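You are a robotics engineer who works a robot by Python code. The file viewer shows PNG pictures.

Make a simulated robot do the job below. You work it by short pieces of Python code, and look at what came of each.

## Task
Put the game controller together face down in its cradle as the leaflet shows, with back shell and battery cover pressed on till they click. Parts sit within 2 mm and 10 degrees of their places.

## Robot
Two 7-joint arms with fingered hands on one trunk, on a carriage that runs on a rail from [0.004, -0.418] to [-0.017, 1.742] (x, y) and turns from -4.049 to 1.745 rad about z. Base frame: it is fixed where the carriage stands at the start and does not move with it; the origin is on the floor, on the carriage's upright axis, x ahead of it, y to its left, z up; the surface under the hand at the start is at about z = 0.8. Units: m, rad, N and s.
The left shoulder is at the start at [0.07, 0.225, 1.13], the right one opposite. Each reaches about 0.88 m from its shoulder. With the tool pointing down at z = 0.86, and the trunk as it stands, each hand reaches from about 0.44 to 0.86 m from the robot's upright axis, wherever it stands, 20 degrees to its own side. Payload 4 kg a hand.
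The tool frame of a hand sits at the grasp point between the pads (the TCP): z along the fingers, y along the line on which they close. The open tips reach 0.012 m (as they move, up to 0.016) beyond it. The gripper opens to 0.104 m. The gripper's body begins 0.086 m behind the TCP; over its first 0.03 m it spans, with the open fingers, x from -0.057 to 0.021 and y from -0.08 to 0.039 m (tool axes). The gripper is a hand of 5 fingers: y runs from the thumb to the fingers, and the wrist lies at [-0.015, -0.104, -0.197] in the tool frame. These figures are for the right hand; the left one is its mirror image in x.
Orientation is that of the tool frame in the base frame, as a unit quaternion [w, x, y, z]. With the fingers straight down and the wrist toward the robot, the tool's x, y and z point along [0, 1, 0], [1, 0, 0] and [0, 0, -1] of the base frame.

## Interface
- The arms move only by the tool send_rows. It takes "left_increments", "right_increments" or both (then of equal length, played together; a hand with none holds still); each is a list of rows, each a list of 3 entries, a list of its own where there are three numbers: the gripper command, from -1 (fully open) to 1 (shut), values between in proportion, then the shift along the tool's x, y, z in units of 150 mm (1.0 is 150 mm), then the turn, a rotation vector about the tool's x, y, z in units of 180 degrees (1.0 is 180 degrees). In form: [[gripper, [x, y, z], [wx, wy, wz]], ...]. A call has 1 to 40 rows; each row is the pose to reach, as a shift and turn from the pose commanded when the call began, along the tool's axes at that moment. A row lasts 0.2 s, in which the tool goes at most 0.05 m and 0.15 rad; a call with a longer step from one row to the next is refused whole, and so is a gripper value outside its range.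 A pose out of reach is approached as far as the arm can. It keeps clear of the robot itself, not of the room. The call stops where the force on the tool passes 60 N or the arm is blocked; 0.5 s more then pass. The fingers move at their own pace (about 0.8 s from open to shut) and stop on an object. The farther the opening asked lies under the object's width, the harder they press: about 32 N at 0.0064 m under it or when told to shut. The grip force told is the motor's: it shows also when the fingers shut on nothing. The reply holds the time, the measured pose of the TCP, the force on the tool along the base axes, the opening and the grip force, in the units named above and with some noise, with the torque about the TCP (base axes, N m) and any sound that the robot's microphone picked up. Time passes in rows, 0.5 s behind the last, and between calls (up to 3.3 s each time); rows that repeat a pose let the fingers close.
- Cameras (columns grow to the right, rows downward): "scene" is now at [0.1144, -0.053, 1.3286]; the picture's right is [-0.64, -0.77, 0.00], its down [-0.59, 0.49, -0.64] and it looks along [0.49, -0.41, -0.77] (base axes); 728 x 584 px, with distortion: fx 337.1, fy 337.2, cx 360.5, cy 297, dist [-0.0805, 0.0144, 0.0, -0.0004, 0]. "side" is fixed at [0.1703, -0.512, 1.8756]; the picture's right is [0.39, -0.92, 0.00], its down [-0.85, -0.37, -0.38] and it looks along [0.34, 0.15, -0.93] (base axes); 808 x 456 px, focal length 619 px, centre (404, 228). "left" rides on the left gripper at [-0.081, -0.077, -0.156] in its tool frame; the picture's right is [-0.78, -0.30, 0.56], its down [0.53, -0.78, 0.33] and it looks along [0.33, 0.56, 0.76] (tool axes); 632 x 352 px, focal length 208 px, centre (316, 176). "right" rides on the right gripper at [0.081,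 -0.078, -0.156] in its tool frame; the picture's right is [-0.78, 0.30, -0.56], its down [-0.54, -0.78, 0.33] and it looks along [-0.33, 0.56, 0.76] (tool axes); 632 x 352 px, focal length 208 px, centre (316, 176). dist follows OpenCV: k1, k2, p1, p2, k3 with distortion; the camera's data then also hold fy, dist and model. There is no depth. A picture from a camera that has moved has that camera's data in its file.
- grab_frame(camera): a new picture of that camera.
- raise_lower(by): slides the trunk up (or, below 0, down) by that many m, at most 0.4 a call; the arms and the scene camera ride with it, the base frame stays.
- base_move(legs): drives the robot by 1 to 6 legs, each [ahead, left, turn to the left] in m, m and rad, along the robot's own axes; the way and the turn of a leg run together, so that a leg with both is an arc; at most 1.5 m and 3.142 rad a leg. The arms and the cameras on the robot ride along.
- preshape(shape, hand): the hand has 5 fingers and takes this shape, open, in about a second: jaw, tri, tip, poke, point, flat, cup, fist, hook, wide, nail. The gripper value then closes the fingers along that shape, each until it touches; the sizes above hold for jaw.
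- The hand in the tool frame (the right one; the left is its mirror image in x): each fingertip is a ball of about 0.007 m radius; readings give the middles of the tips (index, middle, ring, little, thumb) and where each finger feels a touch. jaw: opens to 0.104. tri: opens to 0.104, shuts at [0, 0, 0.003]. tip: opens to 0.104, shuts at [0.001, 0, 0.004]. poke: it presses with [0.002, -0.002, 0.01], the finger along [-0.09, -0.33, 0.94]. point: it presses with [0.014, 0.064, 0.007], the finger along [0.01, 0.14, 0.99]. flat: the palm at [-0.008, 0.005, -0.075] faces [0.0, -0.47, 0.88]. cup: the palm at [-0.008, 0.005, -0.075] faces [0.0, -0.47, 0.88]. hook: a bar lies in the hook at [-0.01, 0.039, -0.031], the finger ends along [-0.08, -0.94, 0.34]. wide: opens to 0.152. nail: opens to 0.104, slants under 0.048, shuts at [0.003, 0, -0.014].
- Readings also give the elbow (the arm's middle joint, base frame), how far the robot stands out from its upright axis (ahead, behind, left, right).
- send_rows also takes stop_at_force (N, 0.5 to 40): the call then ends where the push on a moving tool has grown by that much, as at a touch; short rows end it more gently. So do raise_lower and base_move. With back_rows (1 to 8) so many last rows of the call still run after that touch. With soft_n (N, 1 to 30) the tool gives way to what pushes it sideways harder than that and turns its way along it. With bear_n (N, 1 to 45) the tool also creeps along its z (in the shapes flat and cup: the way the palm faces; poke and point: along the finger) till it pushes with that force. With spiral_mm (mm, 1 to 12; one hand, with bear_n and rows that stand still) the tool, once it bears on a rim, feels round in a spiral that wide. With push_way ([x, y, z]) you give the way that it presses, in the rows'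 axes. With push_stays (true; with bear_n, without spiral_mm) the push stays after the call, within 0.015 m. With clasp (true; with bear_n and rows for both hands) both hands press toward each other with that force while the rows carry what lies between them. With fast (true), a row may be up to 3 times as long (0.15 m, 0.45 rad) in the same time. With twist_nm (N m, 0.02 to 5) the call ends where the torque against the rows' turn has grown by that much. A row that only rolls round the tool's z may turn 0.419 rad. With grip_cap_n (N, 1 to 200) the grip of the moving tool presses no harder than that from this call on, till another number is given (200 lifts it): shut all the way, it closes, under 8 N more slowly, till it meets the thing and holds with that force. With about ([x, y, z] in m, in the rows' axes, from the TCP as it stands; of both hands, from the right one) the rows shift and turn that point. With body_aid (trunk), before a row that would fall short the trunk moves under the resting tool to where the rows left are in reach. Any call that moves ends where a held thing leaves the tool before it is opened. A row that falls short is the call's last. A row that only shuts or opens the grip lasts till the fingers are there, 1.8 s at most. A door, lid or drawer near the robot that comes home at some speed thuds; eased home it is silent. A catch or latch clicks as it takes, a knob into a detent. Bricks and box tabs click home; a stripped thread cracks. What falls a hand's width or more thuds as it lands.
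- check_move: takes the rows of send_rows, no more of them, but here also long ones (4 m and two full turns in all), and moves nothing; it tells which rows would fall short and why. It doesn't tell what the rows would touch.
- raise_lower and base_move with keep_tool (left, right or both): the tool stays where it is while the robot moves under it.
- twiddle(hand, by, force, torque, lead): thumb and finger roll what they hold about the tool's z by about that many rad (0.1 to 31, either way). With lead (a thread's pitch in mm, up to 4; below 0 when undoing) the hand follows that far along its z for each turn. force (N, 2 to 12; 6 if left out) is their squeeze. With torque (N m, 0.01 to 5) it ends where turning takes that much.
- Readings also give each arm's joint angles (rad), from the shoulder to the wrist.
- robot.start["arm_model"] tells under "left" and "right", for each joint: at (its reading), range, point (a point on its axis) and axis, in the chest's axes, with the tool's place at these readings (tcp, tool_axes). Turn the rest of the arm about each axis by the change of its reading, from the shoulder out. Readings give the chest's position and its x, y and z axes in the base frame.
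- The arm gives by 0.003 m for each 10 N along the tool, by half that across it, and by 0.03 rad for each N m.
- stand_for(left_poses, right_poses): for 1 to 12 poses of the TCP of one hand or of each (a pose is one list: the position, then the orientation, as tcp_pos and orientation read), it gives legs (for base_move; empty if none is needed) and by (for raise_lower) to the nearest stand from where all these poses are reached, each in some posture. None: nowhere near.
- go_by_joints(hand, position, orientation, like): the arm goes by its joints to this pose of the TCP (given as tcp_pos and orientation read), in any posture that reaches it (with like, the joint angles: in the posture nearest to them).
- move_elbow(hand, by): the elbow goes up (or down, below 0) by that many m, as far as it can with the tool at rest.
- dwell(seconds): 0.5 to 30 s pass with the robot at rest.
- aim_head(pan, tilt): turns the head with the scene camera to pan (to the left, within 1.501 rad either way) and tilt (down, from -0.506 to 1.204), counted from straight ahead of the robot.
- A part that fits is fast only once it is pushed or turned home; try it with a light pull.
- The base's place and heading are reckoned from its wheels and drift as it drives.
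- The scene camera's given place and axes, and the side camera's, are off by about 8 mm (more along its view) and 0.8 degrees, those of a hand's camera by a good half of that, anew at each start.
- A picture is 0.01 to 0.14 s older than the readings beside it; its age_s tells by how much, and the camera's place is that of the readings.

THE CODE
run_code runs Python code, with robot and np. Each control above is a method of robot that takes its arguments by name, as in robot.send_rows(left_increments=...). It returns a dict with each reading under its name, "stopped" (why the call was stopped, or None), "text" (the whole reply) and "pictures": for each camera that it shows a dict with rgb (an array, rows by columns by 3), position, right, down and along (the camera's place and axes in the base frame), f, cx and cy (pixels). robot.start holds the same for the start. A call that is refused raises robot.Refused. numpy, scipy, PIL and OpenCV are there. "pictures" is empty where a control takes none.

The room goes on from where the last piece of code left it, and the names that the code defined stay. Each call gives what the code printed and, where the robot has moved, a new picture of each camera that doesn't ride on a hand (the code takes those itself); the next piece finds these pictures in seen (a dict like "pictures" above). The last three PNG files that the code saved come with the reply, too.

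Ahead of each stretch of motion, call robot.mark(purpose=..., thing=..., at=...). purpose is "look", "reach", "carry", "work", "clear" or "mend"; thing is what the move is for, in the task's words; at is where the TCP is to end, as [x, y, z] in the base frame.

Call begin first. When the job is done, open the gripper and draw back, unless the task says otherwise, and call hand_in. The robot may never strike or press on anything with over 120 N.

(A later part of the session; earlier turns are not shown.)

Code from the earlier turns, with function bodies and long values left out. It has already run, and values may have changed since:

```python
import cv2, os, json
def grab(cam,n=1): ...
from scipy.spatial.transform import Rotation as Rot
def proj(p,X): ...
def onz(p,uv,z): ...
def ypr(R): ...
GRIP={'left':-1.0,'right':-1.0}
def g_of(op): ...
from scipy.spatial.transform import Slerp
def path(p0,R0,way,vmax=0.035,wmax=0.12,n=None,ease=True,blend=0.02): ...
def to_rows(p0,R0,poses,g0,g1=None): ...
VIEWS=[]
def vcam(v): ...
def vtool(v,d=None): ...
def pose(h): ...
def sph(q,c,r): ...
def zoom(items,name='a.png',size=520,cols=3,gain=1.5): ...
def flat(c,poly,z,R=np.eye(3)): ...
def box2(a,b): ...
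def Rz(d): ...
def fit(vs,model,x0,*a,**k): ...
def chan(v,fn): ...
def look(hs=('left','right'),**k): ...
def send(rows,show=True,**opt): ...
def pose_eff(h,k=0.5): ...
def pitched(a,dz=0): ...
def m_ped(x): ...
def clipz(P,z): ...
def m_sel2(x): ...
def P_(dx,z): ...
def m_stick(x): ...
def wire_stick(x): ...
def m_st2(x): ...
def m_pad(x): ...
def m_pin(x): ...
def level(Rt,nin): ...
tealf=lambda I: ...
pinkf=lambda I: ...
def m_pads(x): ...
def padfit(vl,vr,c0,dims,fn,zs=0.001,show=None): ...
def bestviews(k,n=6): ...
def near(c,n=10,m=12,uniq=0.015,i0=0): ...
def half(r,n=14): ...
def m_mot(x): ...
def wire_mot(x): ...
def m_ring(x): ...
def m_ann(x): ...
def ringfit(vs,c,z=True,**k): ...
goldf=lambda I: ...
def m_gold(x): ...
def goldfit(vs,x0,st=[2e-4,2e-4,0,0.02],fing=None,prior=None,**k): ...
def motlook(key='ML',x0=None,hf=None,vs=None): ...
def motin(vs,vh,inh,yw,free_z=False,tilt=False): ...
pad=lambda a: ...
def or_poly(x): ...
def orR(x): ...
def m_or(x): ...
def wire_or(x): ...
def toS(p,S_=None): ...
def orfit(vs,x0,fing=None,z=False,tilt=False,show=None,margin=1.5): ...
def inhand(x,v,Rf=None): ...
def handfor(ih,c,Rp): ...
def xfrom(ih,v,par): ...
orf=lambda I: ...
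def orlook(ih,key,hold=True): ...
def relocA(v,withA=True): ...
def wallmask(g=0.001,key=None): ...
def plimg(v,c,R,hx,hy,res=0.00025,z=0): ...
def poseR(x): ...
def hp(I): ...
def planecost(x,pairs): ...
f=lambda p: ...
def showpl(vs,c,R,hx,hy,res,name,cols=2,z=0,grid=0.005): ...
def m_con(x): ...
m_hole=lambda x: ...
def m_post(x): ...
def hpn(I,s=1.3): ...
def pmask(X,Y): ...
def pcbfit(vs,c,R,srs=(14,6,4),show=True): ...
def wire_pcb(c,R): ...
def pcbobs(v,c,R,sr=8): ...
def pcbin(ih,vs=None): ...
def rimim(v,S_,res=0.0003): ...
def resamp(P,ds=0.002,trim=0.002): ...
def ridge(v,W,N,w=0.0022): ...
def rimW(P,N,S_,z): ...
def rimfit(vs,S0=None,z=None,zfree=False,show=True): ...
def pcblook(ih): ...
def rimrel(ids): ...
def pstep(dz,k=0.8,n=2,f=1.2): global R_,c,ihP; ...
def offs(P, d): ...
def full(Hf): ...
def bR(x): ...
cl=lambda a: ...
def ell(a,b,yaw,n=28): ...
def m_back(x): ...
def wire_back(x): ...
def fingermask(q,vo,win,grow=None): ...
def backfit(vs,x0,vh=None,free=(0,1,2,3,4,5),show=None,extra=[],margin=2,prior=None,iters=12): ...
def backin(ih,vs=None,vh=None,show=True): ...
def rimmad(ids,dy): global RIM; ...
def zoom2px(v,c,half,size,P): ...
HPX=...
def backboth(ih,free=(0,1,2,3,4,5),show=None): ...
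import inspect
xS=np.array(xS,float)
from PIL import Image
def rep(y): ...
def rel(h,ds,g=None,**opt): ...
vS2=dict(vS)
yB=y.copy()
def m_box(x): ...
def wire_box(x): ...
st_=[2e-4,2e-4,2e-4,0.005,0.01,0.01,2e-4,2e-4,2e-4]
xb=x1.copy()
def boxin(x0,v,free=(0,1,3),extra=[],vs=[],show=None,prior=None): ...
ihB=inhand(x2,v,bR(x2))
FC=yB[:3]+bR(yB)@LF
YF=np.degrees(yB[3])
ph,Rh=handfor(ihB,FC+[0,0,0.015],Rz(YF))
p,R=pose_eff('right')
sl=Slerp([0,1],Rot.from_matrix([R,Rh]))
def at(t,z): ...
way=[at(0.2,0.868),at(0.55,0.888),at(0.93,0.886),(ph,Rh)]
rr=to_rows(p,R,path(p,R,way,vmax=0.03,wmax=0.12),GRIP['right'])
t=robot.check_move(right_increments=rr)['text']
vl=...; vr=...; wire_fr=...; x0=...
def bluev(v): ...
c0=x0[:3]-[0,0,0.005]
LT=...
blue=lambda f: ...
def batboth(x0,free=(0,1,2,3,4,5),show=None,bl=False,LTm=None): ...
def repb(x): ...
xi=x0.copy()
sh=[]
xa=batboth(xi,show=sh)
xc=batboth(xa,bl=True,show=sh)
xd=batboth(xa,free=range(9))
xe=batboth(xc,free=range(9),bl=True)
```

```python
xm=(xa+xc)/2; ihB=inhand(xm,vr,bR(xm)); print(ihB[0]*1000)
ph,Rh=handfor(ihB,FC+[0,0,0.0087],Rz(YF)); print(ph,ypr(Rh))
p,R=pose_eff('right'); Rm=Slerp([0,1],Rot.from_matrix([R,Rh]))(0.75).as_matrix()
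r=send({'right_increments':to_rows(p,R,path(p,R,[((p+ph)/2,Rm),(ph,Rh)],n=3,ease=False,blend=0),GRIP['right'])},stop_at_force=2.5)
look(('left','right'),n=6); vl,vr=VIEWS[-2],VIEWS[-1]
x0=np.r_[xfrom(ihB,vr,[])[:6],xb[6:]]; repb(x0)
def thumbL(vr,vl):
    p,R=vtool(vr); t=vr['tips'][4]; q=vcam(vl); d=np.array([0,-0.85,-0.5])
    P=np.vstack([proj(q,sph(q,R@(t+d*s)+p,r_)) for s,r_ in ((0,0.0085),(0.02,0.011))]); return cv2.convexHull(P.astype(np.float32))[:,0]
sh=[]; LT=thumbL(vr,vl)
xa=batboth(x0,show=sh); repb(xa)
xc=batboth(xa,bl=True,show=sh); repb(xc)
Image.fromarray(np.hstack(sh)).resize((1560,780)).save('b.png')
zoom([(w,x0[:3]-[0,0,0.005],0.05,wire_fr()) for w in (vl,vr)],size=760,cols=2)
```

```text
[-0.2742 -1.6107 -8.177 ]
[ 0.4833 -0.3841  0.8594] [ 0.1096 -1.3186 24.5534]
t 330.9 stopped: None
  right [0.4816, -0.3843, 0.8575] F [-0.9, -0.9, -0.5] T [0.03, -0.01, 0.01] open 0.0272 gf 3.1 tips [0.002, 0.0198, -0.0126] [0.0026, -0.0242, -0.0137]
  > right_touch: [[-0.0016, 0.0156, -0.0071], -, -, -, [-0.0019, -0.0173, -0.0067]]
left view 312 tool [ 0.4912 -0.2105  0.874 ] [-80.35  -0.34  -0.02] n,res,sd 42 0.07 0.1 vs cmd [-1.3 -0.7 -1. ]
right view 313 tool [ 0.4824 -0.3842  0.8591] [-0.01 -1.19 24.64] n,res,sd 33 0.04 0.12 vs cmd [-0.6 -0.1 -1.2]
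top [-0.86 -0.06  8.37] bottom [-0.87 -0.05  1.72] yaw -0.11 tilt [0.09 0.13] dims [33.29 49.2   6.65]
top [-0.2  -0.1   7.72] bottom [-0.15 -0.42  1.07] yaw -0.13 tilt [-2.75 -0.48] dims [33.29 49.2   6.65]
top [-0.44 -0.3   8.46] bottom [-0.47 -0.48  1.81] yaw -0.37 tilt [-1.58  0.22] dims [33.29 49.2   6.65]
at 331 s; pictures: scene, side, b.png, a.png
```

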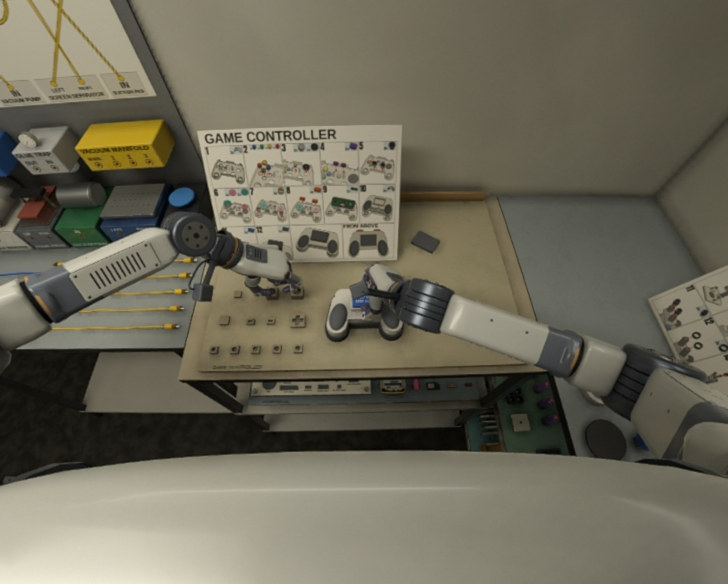

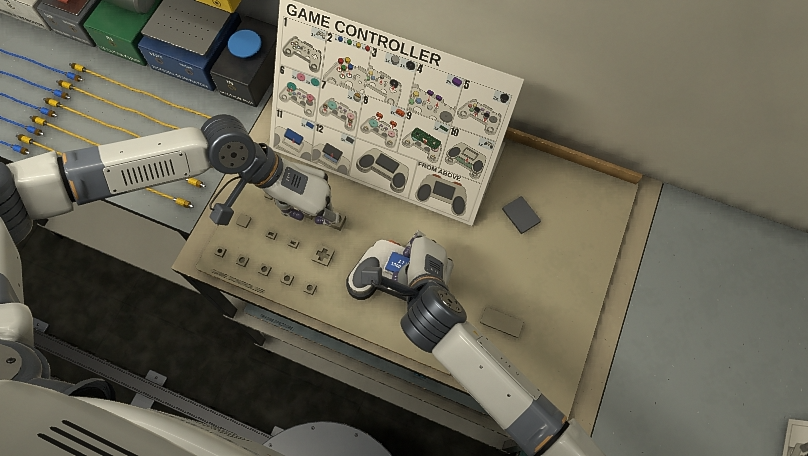

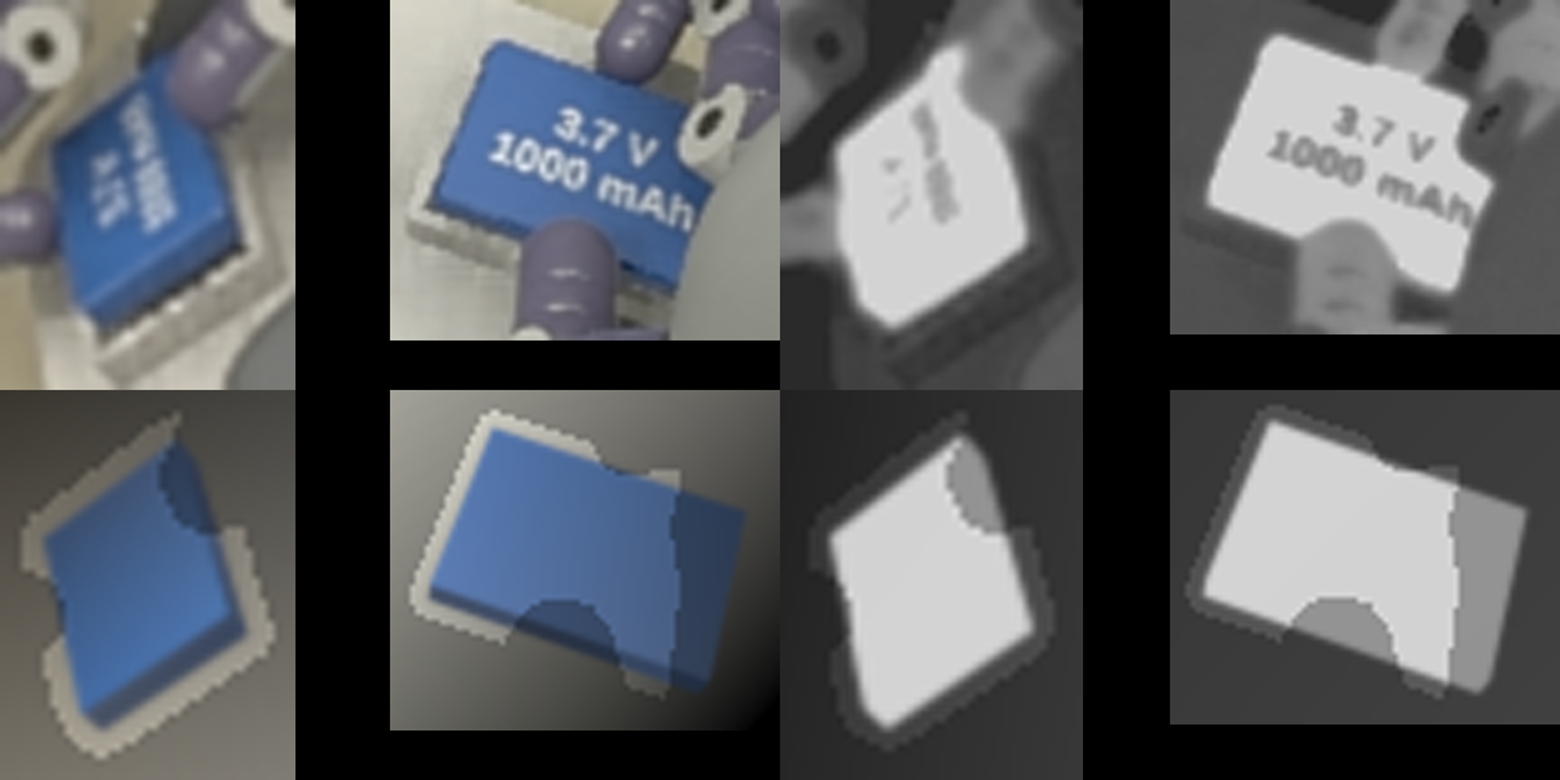

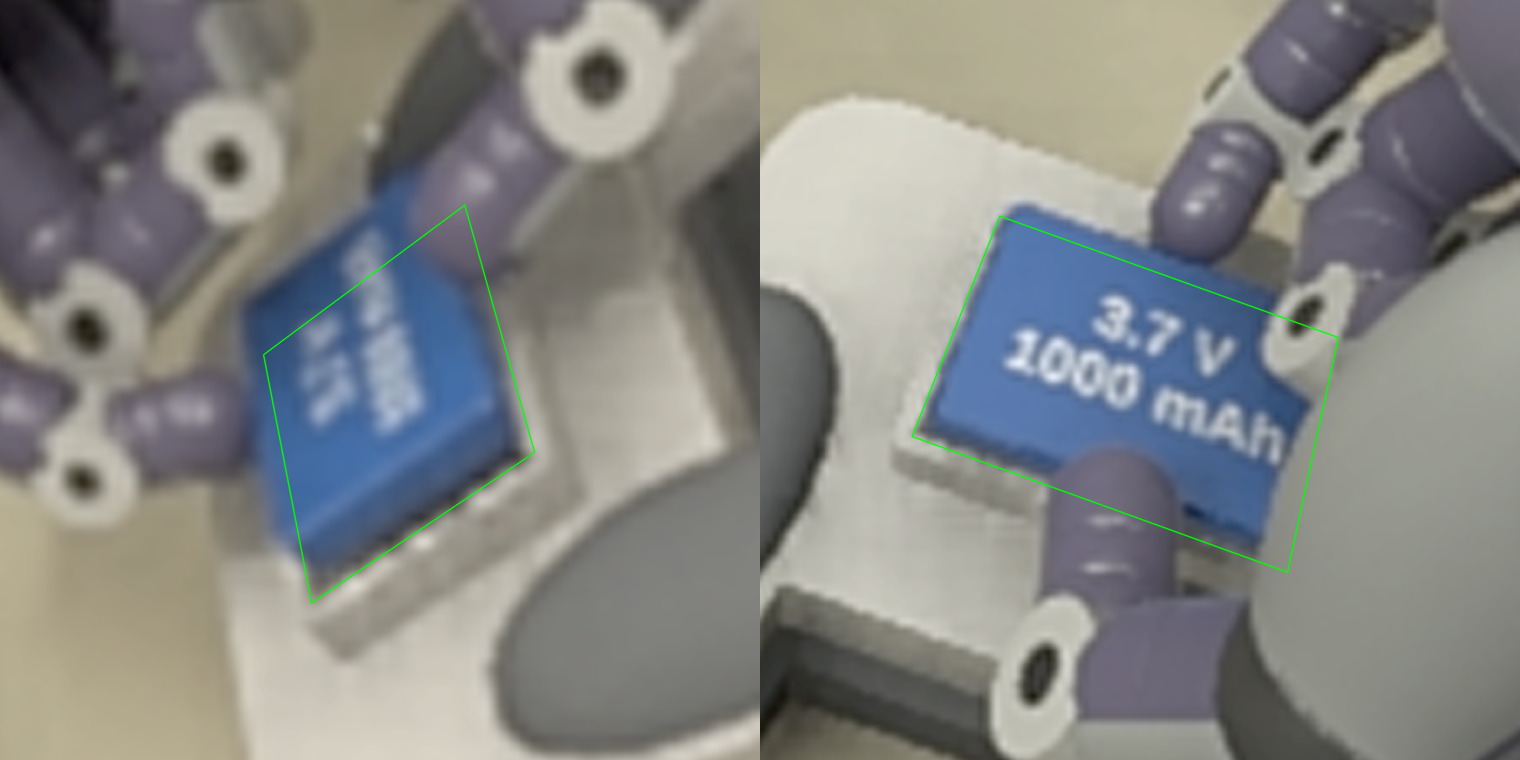

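```python
p,R=pose('right')
r=send({'right_increments':to_rows(p,R,[(p+np.array(d),R) for d in ([0.0003,0.0002,-0.0015],[0.0004,0.0002,-0.0035],[0.0004,0.0002,-0.0055])],GRIP['right'])},stop_at_force=2.5)
look(('left','right'),n=6); vl,vr=VIEWS[-2],VIEWS[-1]
x0=np.r_[xfrom(ihB,vr,[])[:6],xb[6:]]; repb(x0)
zoom([(w,FC,0.05,[]) for w in (vl,vr)],size=760,cols=2)
```

```text
t 331.8 stopped: None
  right [0.4837, -0.3849, 0.8529] F [0.0, -1.0, 0.1] T [0.02, 0.01, -0.01] open 0.0269 gf 3.0 tips [0.002, 0.0198, -0.0126] [0.0026, -0.0242, -0.0137]
  > right_touch: [[-0.0023, 0.0171, -0.0065], -, -, -, [-0.002, -0.0176, -0.0077]]
left view 314 tool [ 0.4913 -0.2103  0.8741] [-80.38  -0.34  -0.  ] n,res,sd 41 0.07 0.1 vs cmd [-1.2 -0.5 -1. ]
right view 315 tool [ 0.4836 -0.3843  0.8542] [ 0.01 -1.18 24.63] n,res,sd 32 0.03 0.11 vs cmd [ 0.3 -0.4 -0.6]
top [ 0.38 -0.22  3.43] bottom [ 0.36 -0.21 -3.22] yaw -0.09 tilt [0.08 0.14] dims [33.29 49.2   6.65]
at 332 s; pictures: scene, side, a.png
```

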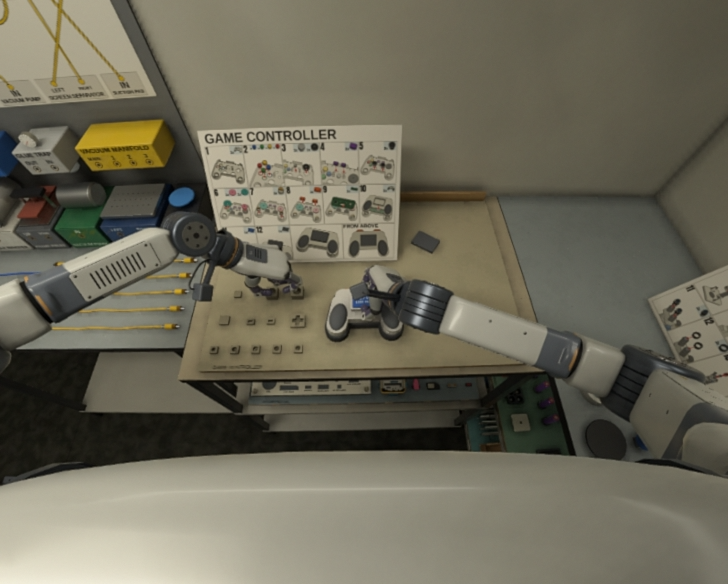

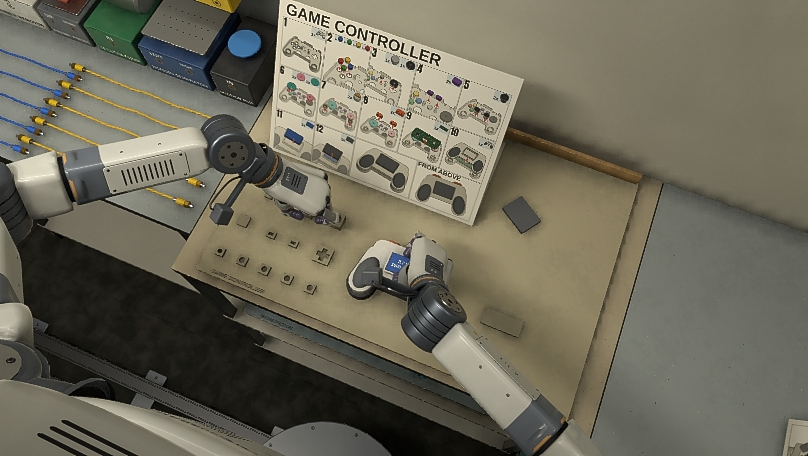

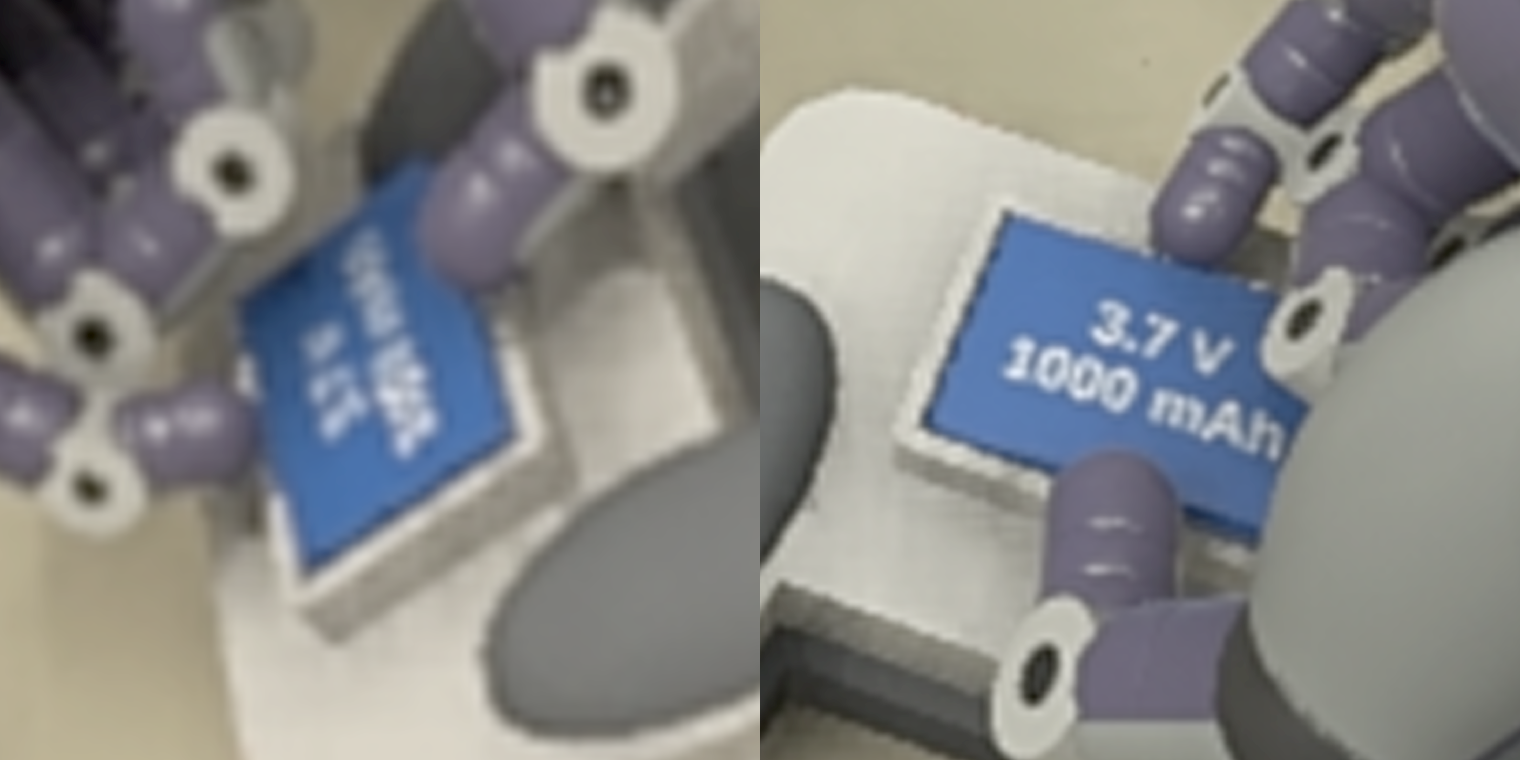

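```python
def m_top(x): return [flat(x[:3],box2(*x[6:8]),0,bR(x))]
LT=thumbL(vr,vl)
s_=np.array(st_); s_[6:]=0
for bl in (False,True):
    vs=[chan(vl,blue),chan(vr,blue)] if bl else [vl,vr]; sh=[]
    xi=x0.copy(); xi[4]=-0.08
    xt=fit(vs,m_top,xi,s_,margin=2,iters=25,fing=[{'px':HPX,'v':vr},vr,{'px':LT,'v':vl}],show=sh,verbose=False); repb(xt)
    print(((flat(xt[:3],box2(*xt[6:8]),-xt[8],bR(xt))-FC)@Rz(YF)*1000).round(1))
s=grab('side',6); vS4=dict(vS2); vS4['p']=dict(s)
zoom([(vl,FC,0.04,wire_box(xt)[:1]),(vr,FC,0.04,wire_box(xt)[:1]),(vS4,FC,0.05,[])],size=600,cols=3)
```

```text
top [0.27 0.6  3.15] bottom [ 0.37 -0.28 -3.44] yaw 0.17 tilt [-7.57 -0.87] dims [33.29 49.2   6.65]
[[ 17.   24.2  -6.5]
 [ 17.1 -24.6   0. ]
 [-16.2 -24.7  -0.4]
 [-16.3  24.   -6.9]]
top [-0.32  0.25  3.21] bottom [ 0.14 -0.71 -3.36] yaw -1.01 tilt [-8.26 -3.97] dims [33.29 49.2   6.65]
[[ 17.3  23.4  -5.7]
 [ 16.2 -25.3   1.3]
 [-17.  -24.8  -1. ]
 [-15.9  23.8  -8. ]]
at 332 s; pictures: a.png
```

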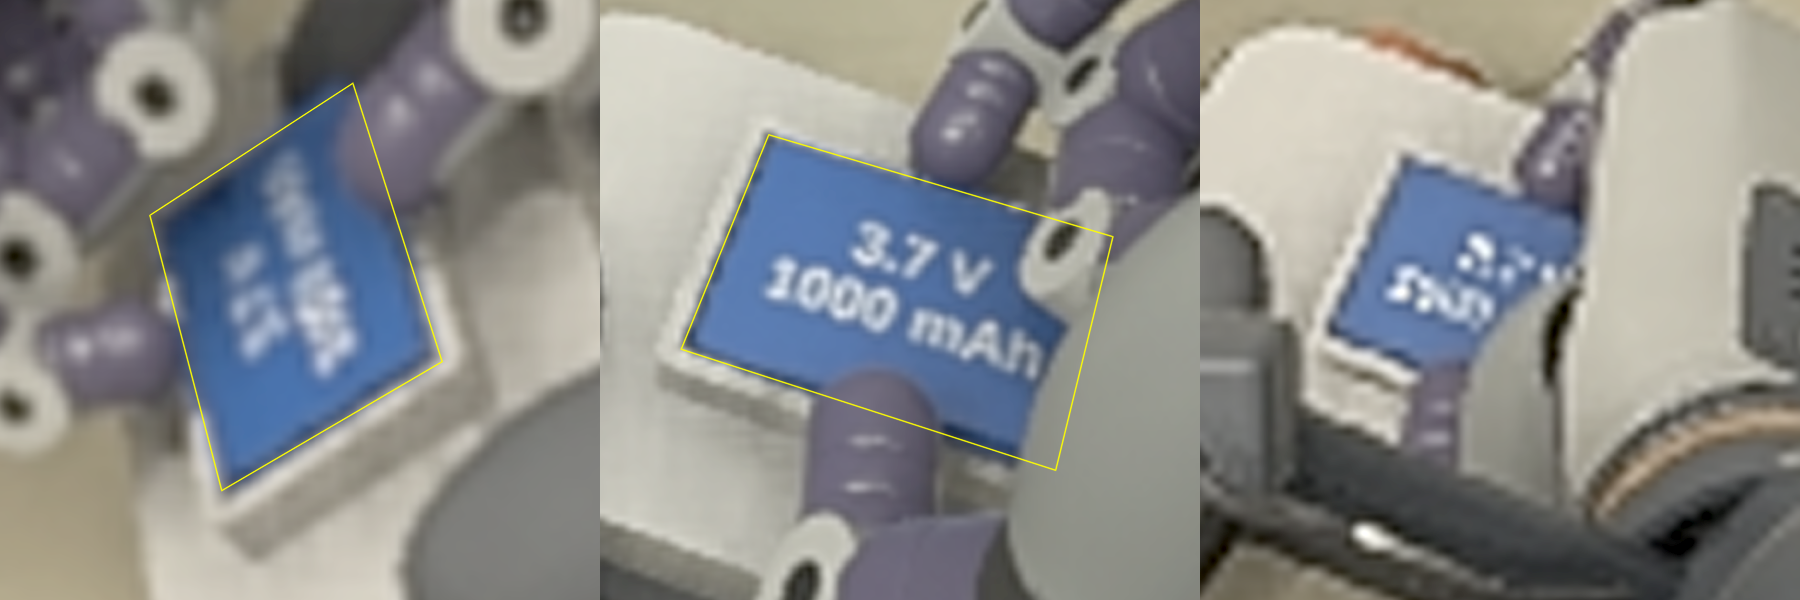

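```python
r=rel('right',[[-0.0002,0.0005,0.0008],[-0.0003,0.0011,0.0010]])
look(('left','right'),n=6); vl,vr=VIEWS[-2],VIEWS[-1]
def topfit(xi):
    vl,vr=VIEWS[-2],VIEWS[-1]; LT=thumbL(vr,vl)
    xt=fit([vl,vr],m_top,xi,s_,margin=2,iters=25,fing=[{'px':HPX,'v':vr},vr,{'px':LT,'v':vl}],verbose=False); repb(xt)
    print(((flat(xt[:3],box2(*xt[6:8]),-xt[8],bR(xt))-FC)@Rz(YF)*1000).round(1).tolist()); return xt
x0=np.r_[xfrom(ihB,vr,[])[:6],xb[6:]]; repb(x0); x0[4]=-0.08; xt=topfit(x0)
zoom([(w,FC,0.045,[]) for w in (vl,vr)],size=760,cols=2)
```

```text
t 332.4 stopped: None
  right [0.4827, -0.3826, 0.8535] F [0.8, 0.3, -0.5] T [-0.02, 0.02, 0.01] open 0.0269 gf 2.3 tips [0.002, 0.0198, -0.0126] [0.0026, -0.0242, -0.0137]
  > right_touch: [[-0.0012, 0.0161, -0.0071], -, -, -, [-0.0018, -0.0179, -0.0072]]
left view 316 tool [ 0.4913 -0.2105  0.874 ] [-80.34  -0.33   0.02] n,res,sd 41 0.07 0.11 vs cmd [-1.2 -0.7 -1.1]
right view 317 tool [ 0.4835 -0.3834  0.8548] [ 0.02 -1.17 24.62] n,res,sd 32 0.06 0.11 vs cmd [ 0.4 -0.6 -0.9]
top [0.27 0.73 4.12] bottom [ 0.25  0.74 -2.54] yaw -0.09 tilt [0.07 0.15] dims [33.29 49.2   6.65]
top [0.49 0.64 3.09] bottom [ 0.72 -0.21 -3.51] yaw 0.01 tilt [-7.33 -1.98] dims [33.29 49.2   6.65]
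[[17.4, 24.2, -6.1], [17.3, -24.6, 0.2], [-16.0, -24.7, -0.9], [-15.9, 24.1, -7.2]]
at 332 s; pictures: scene, side, a.png
```

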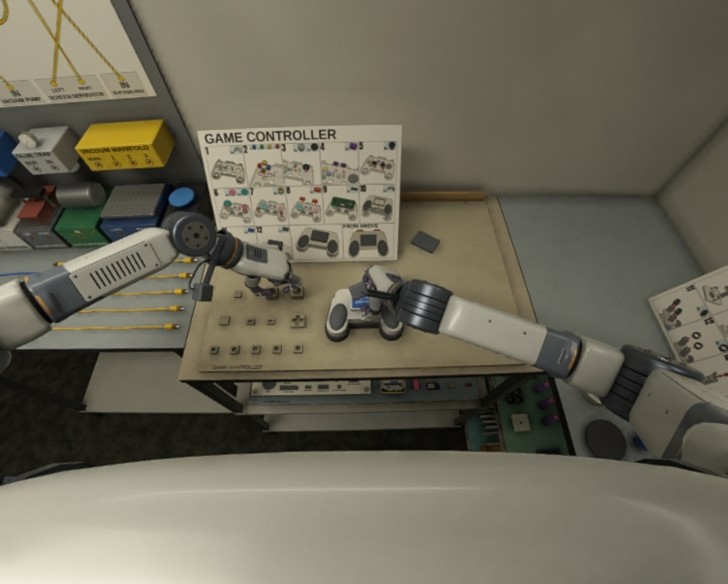

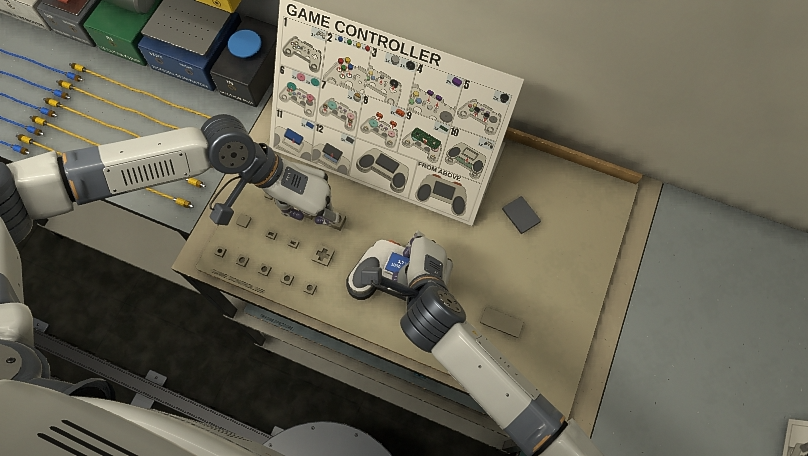

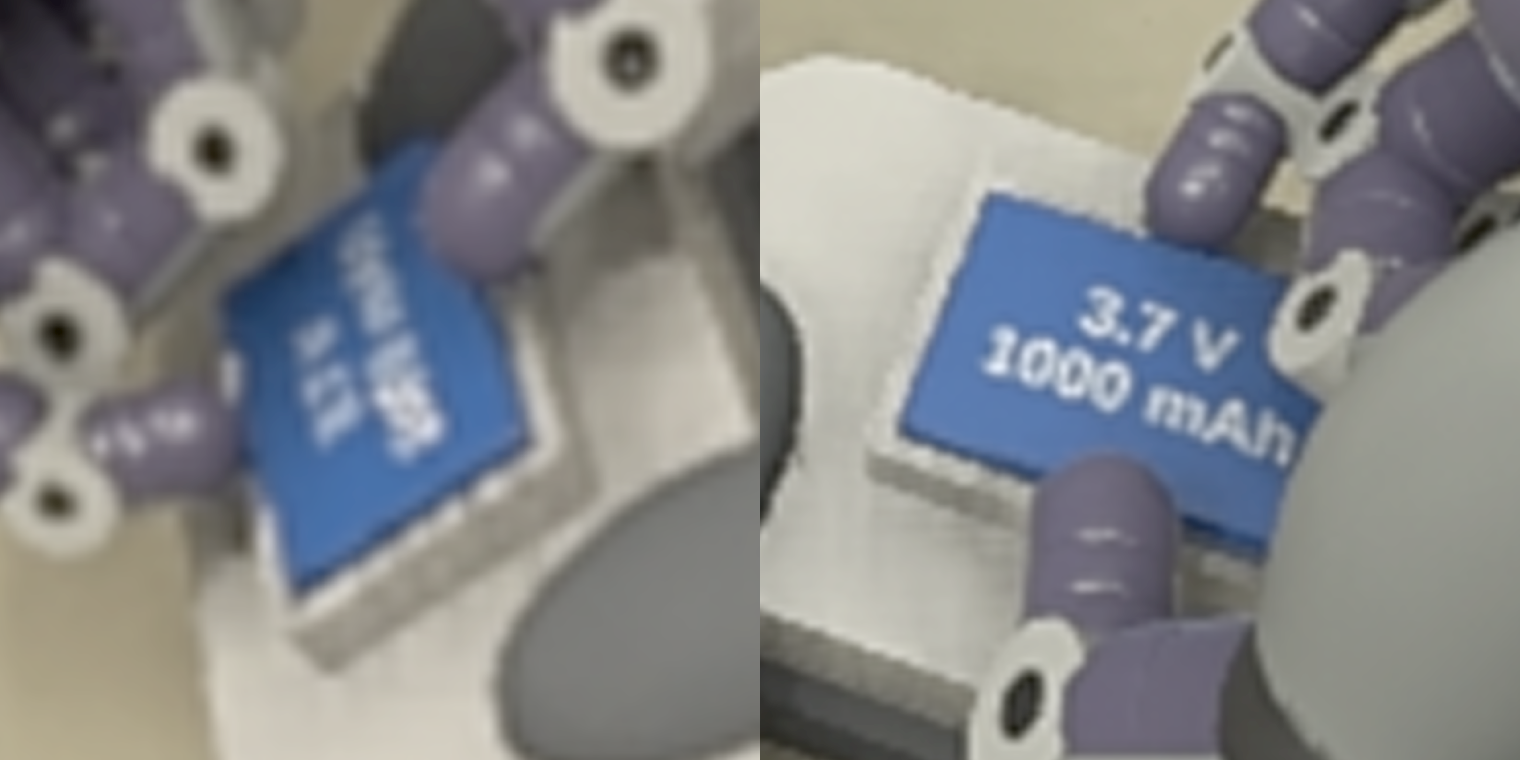

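```python
r=rel('right',[[0,0,-0.0012],[0,0,-0.0025],[0,0,-0.0032]],stop_at_force=2.5)
look(('left','right'),n=6); vl,vr=VIEWS[-2],VIEWS[-1]
x0=np.r_[xfrom(ihB,vr,[])[:6],xb[6:]]; repb(x0); x0[4]=-0.08; xt=topfit(x0)
zoom([(w,FC,0.045,[]) for w in (vl,vr)],size=760,cols=2)
```

```text
t 333.2 stopped: None
  right [0.4833, -0.3842, 0.851] F [0.3, 0.4, 2.0] T [-0.01, 0.03, -0.03] open 0.0273 gf 3.1 tips [0.0018, 0.0214, -0.0132] [0.0018, -0.0227, -0.0152]
  > right_touch: [[-0.002, 0.0156, -0.0067], -, -, -, [-0.0022, -0.0187, -0.007]]
left view 318 tool [ 0.4911 -0.2106  0.874 ] [-80.32  -0.33   0.08] n,res,sd 39 0.08 0.11 vs cmd [-1.4 -0.8 -1.1]
right view 319 tool [ 0.4827 -0.3832  0.8531] [ 0.02 -1.22 24.67] n,res,sd 32 0.05 0.12 vs cmd [-0.3 -0.4  0.5]
top [-0.5   0.9   2.38] bottom [-0.52  0.92 -4.27] yaw -0.09 tilt [0.11 0.1 ] dims [33.29 49.2   6.65]
top [-0.5   0.51  2.14] bottom [-0.42 -0.12 -4.48] yaw -0.14 tilt [-5.43 -0.7 ] dims [33.29 49.2   6.65]
[[16.3, 24.3, -6.6], [16.2, -24.6, -2.0], [-17.1, -24.6, -2.3], [-17.0, 24.4, -7.0]]
at 333 s; pictures: scene, side, a.png
```

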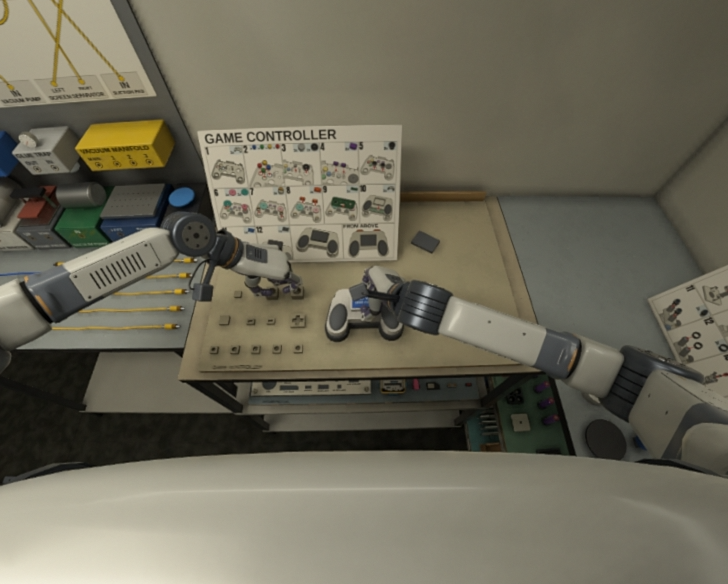

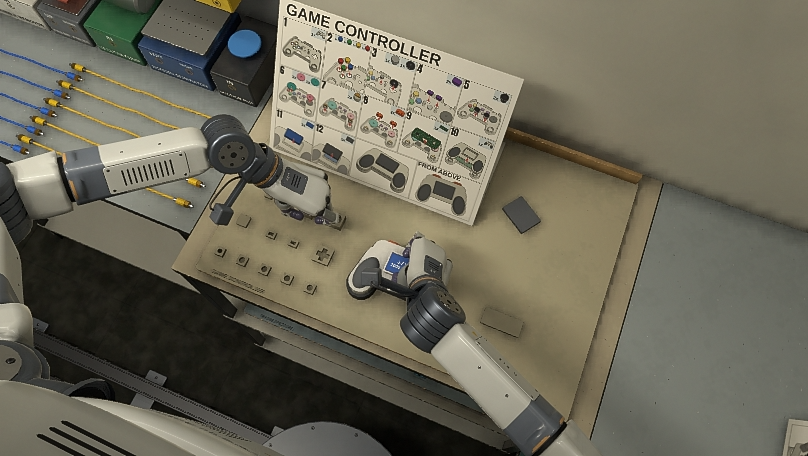

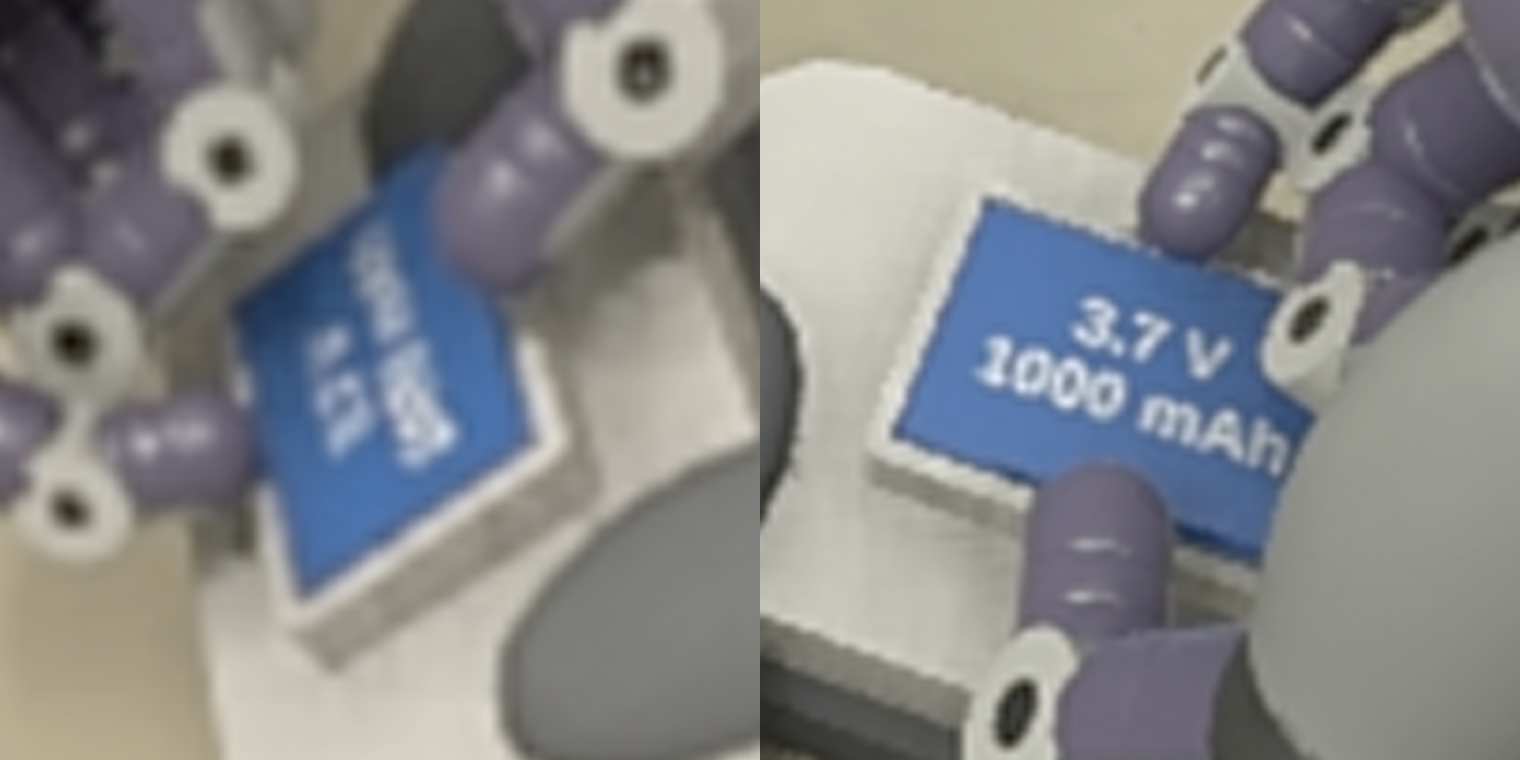

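```python
p,R=pose('right')
robot.mark(purpose='clear',thing='battery',at=[float(a) for a in p+[0,0,0.012]])
r=send({'right_increments':to_rows(p,R,[(p+[0,0,z_],R) for z_ in (0.0008,0.002,0.006,0.012)],g_of(0.047))})
look(('left','right'),n=6); vl,vr=VIEWS[-2],VIEWS[-1]
x0=np.r_[FC+[0,0,-0.001],np.radians(YF),0,0,xb[6:]]; xt=topfit(x0)
zoom([(w,FC,0.045,[]) for w in (vl,vr)],size=760,cols=2)
```

```text
t 335.0 stopped: None
  right [0.4827, -0.3838, 0.8618] F [0.5, -0.6, 0.4] T [0.01, 0.01, -0.01] open 0.0484 gf 0.0 tips [0.0014, 0.0309, -0.0142] [0.0003, -0.0318, -0.0137]
left view 320 tool [ 0.4913 -0.2104  0.874 ] [-80.34  -0.34   0.03] n,res,sd 41 0.06 0.1 vs cmd [-1.2 -0.6 -1.1]
right view 321 tool [ 0.4821 -0.3832  0.8638] [ 0.01 -1.2  24.63] n,res,sd 35 0.04 0.1 vs cmd [-0.9 -0.4 -0.8]
top [-0.14  0.37 -0.67] bottom [ 0.01  0.5  -7.32] yaw -0.02 tilt [ 1.08 -1.25] dims [33.29 49.2   6.65]
[[16.7, 25.1, -6.5], [16.7, -24.1, -7.4], [-16.6, -24.1, -8.1], [-16.6, 25.1, -7.2]]
at 335 s; pictures: scene, side, a.png
```

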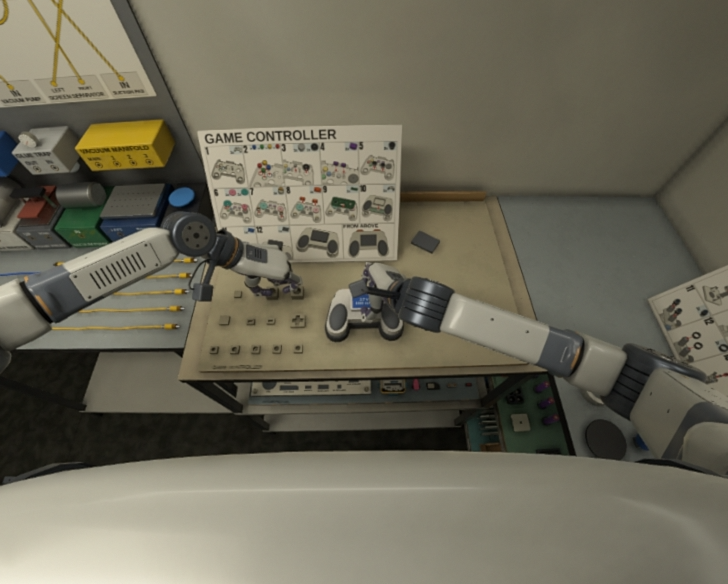

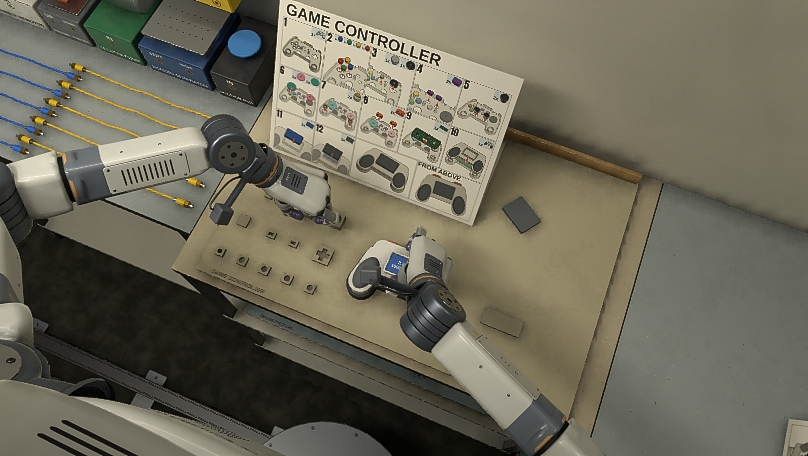

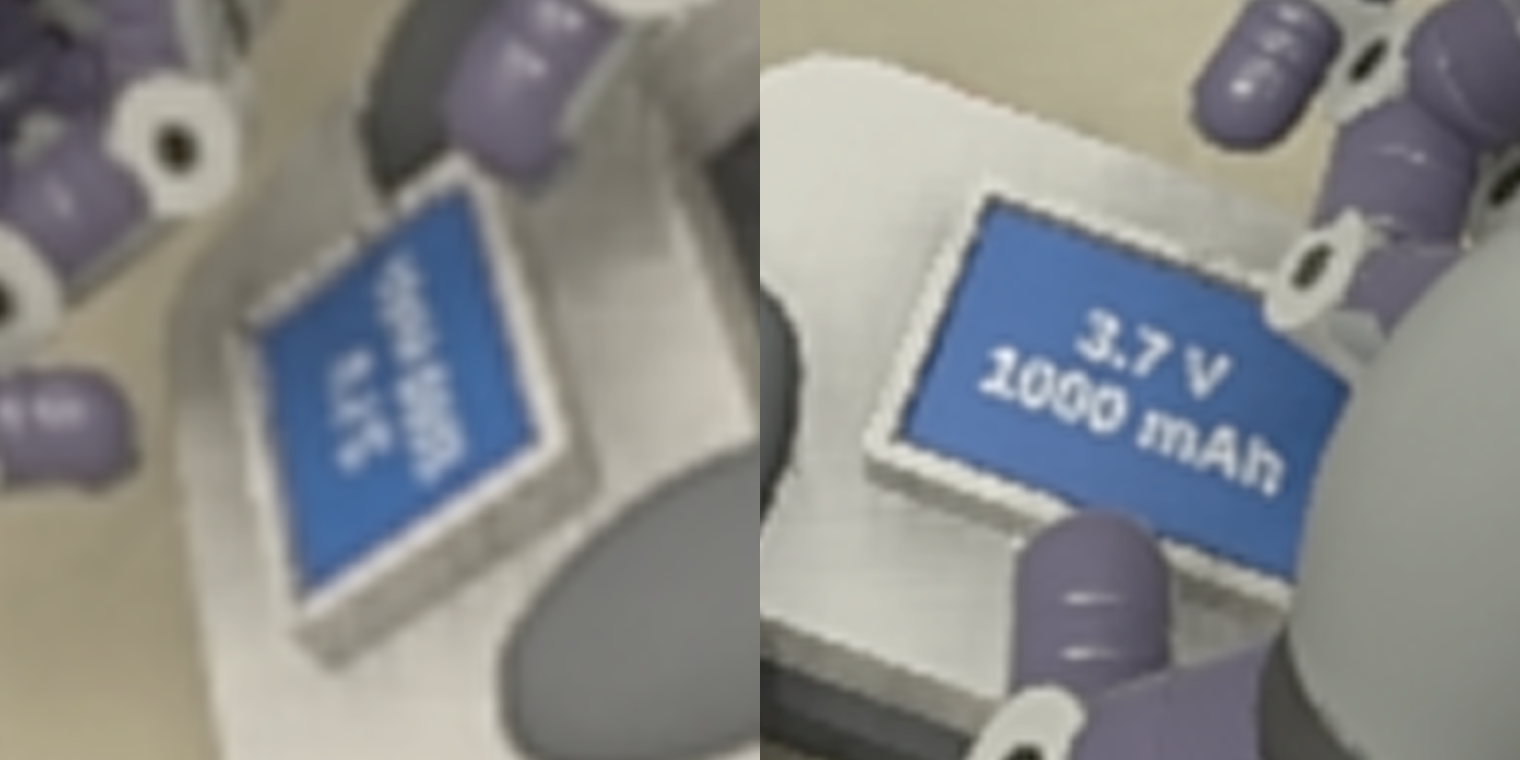

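```python
s=grab('side',6); vS4=dict(vS2); vS4['p']=dict(s)
q=vcam(vS4)
cc=onz(q,[521,215],0.815); cc=np.array(cc).ravel()[:3]; print(cc)
cand=[]
for i,w in enumerate(VIEWS):
    if 't' not in w: continue
    try: q=vcam(w)
    except: continue
    d=(cc-q['position'])@q['along']
    if d<0.03: continue
    uv=proj(q,cc)[0]; H,W=q['rgb'].shape[:2]
    if 15<uv[0]<W-15 and 15<uv[1]<H-15:
        px=q['rgb'][int(uv[1])-2:int(uv[1])+3,int(uv[0])-2:int(uv[0])+3].astype(float)
        ring=proj(q,cc+np.c_[0.05*np.cos(np.arange(8)*np.pi/4),0.05*np.sin(np.arange(8)*np.pi/4),np.zeros(8)-0.005]).round().astype(int)
        ok=[0<=a<W and 0<=b<H and q['rgb'][b,a,0]>q['rgb'][b,a,2]*1.15 and q['rgb'][b,a,0]>80 for a,b in ring]
        if px.mean()<95 and sum(ok)>=5: cand.append((round(float(q['f']/d/1000),2),i,w['c'],int(sum(ok)),q['position'].round(2).tolist()))
for c_ in sorted(cand)[::-1][:20]: print(c_)
top=[c_[1] for c_ in sorted(cand)[::-1][:11]]
zoom([(vS4,cc,0.06,[])]+[(VIEWS[i],cc,0.06,[]) for i in top],size=400,cols=4,gain=1.9)
```

```text
[ 0.674  -0.5485  0.815 ]
(0.87, 220, 'right', 5, [0.48, -0.6, 0.96])
(0.81, 219, 'right', 6, [0.47, -0.6, 0.98])
(0.8, 221, 'right', 6, [0.48, -0.6, 0.99])
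(0.8, 97, 'left', 8, [0.41, -0.47, 1.0])
(0.79, 99, 'left', 8, [0.41, -0.47, 1.0])
(0.79, 96, 'left', 8, [0.41, -0.47, 1.0])
(0.78, 195, 'left', 5, [0.41, -0.51, 0.99])
(0.78, 94, 'left', 8, [0.41, -0.47, 1.01])
(0.78, 29, 'left', 8, [0.4, -0.47, 1.0])
(0.78, 13, 'left', 8, [0.4, -0.47, 1.0])
(0.77, 11, 'left', 7, [0.4, -0.47, 1.01])
(0.76, 197, 'left', 5, [0.41, -0.51, 1.0])
(0.75, 27, 'left', 8, [0.4, -0.47, 1.02])
(0.75, 15, 'left', 8, [0.4, -0.47, 1.02])
(0.73, 31, 'left', 8, [0.41, -0.41, 1.05])
(0.72, 113, 'left', 6, [0.4, -0.51, 1.0])
(0.71, 271, 'right', 7, [0.41, -0.37, 1.03])
(0.71, 9, 'left', 8, [0.4, -0.47, 1.04])
(0.69, 75, 'left', 8, [0.39, -0.38, 1.01])
(0.69, 71, 'left', 8, [0.39, -0.39, 1.01])
at 335 s; pictures: a.png
```

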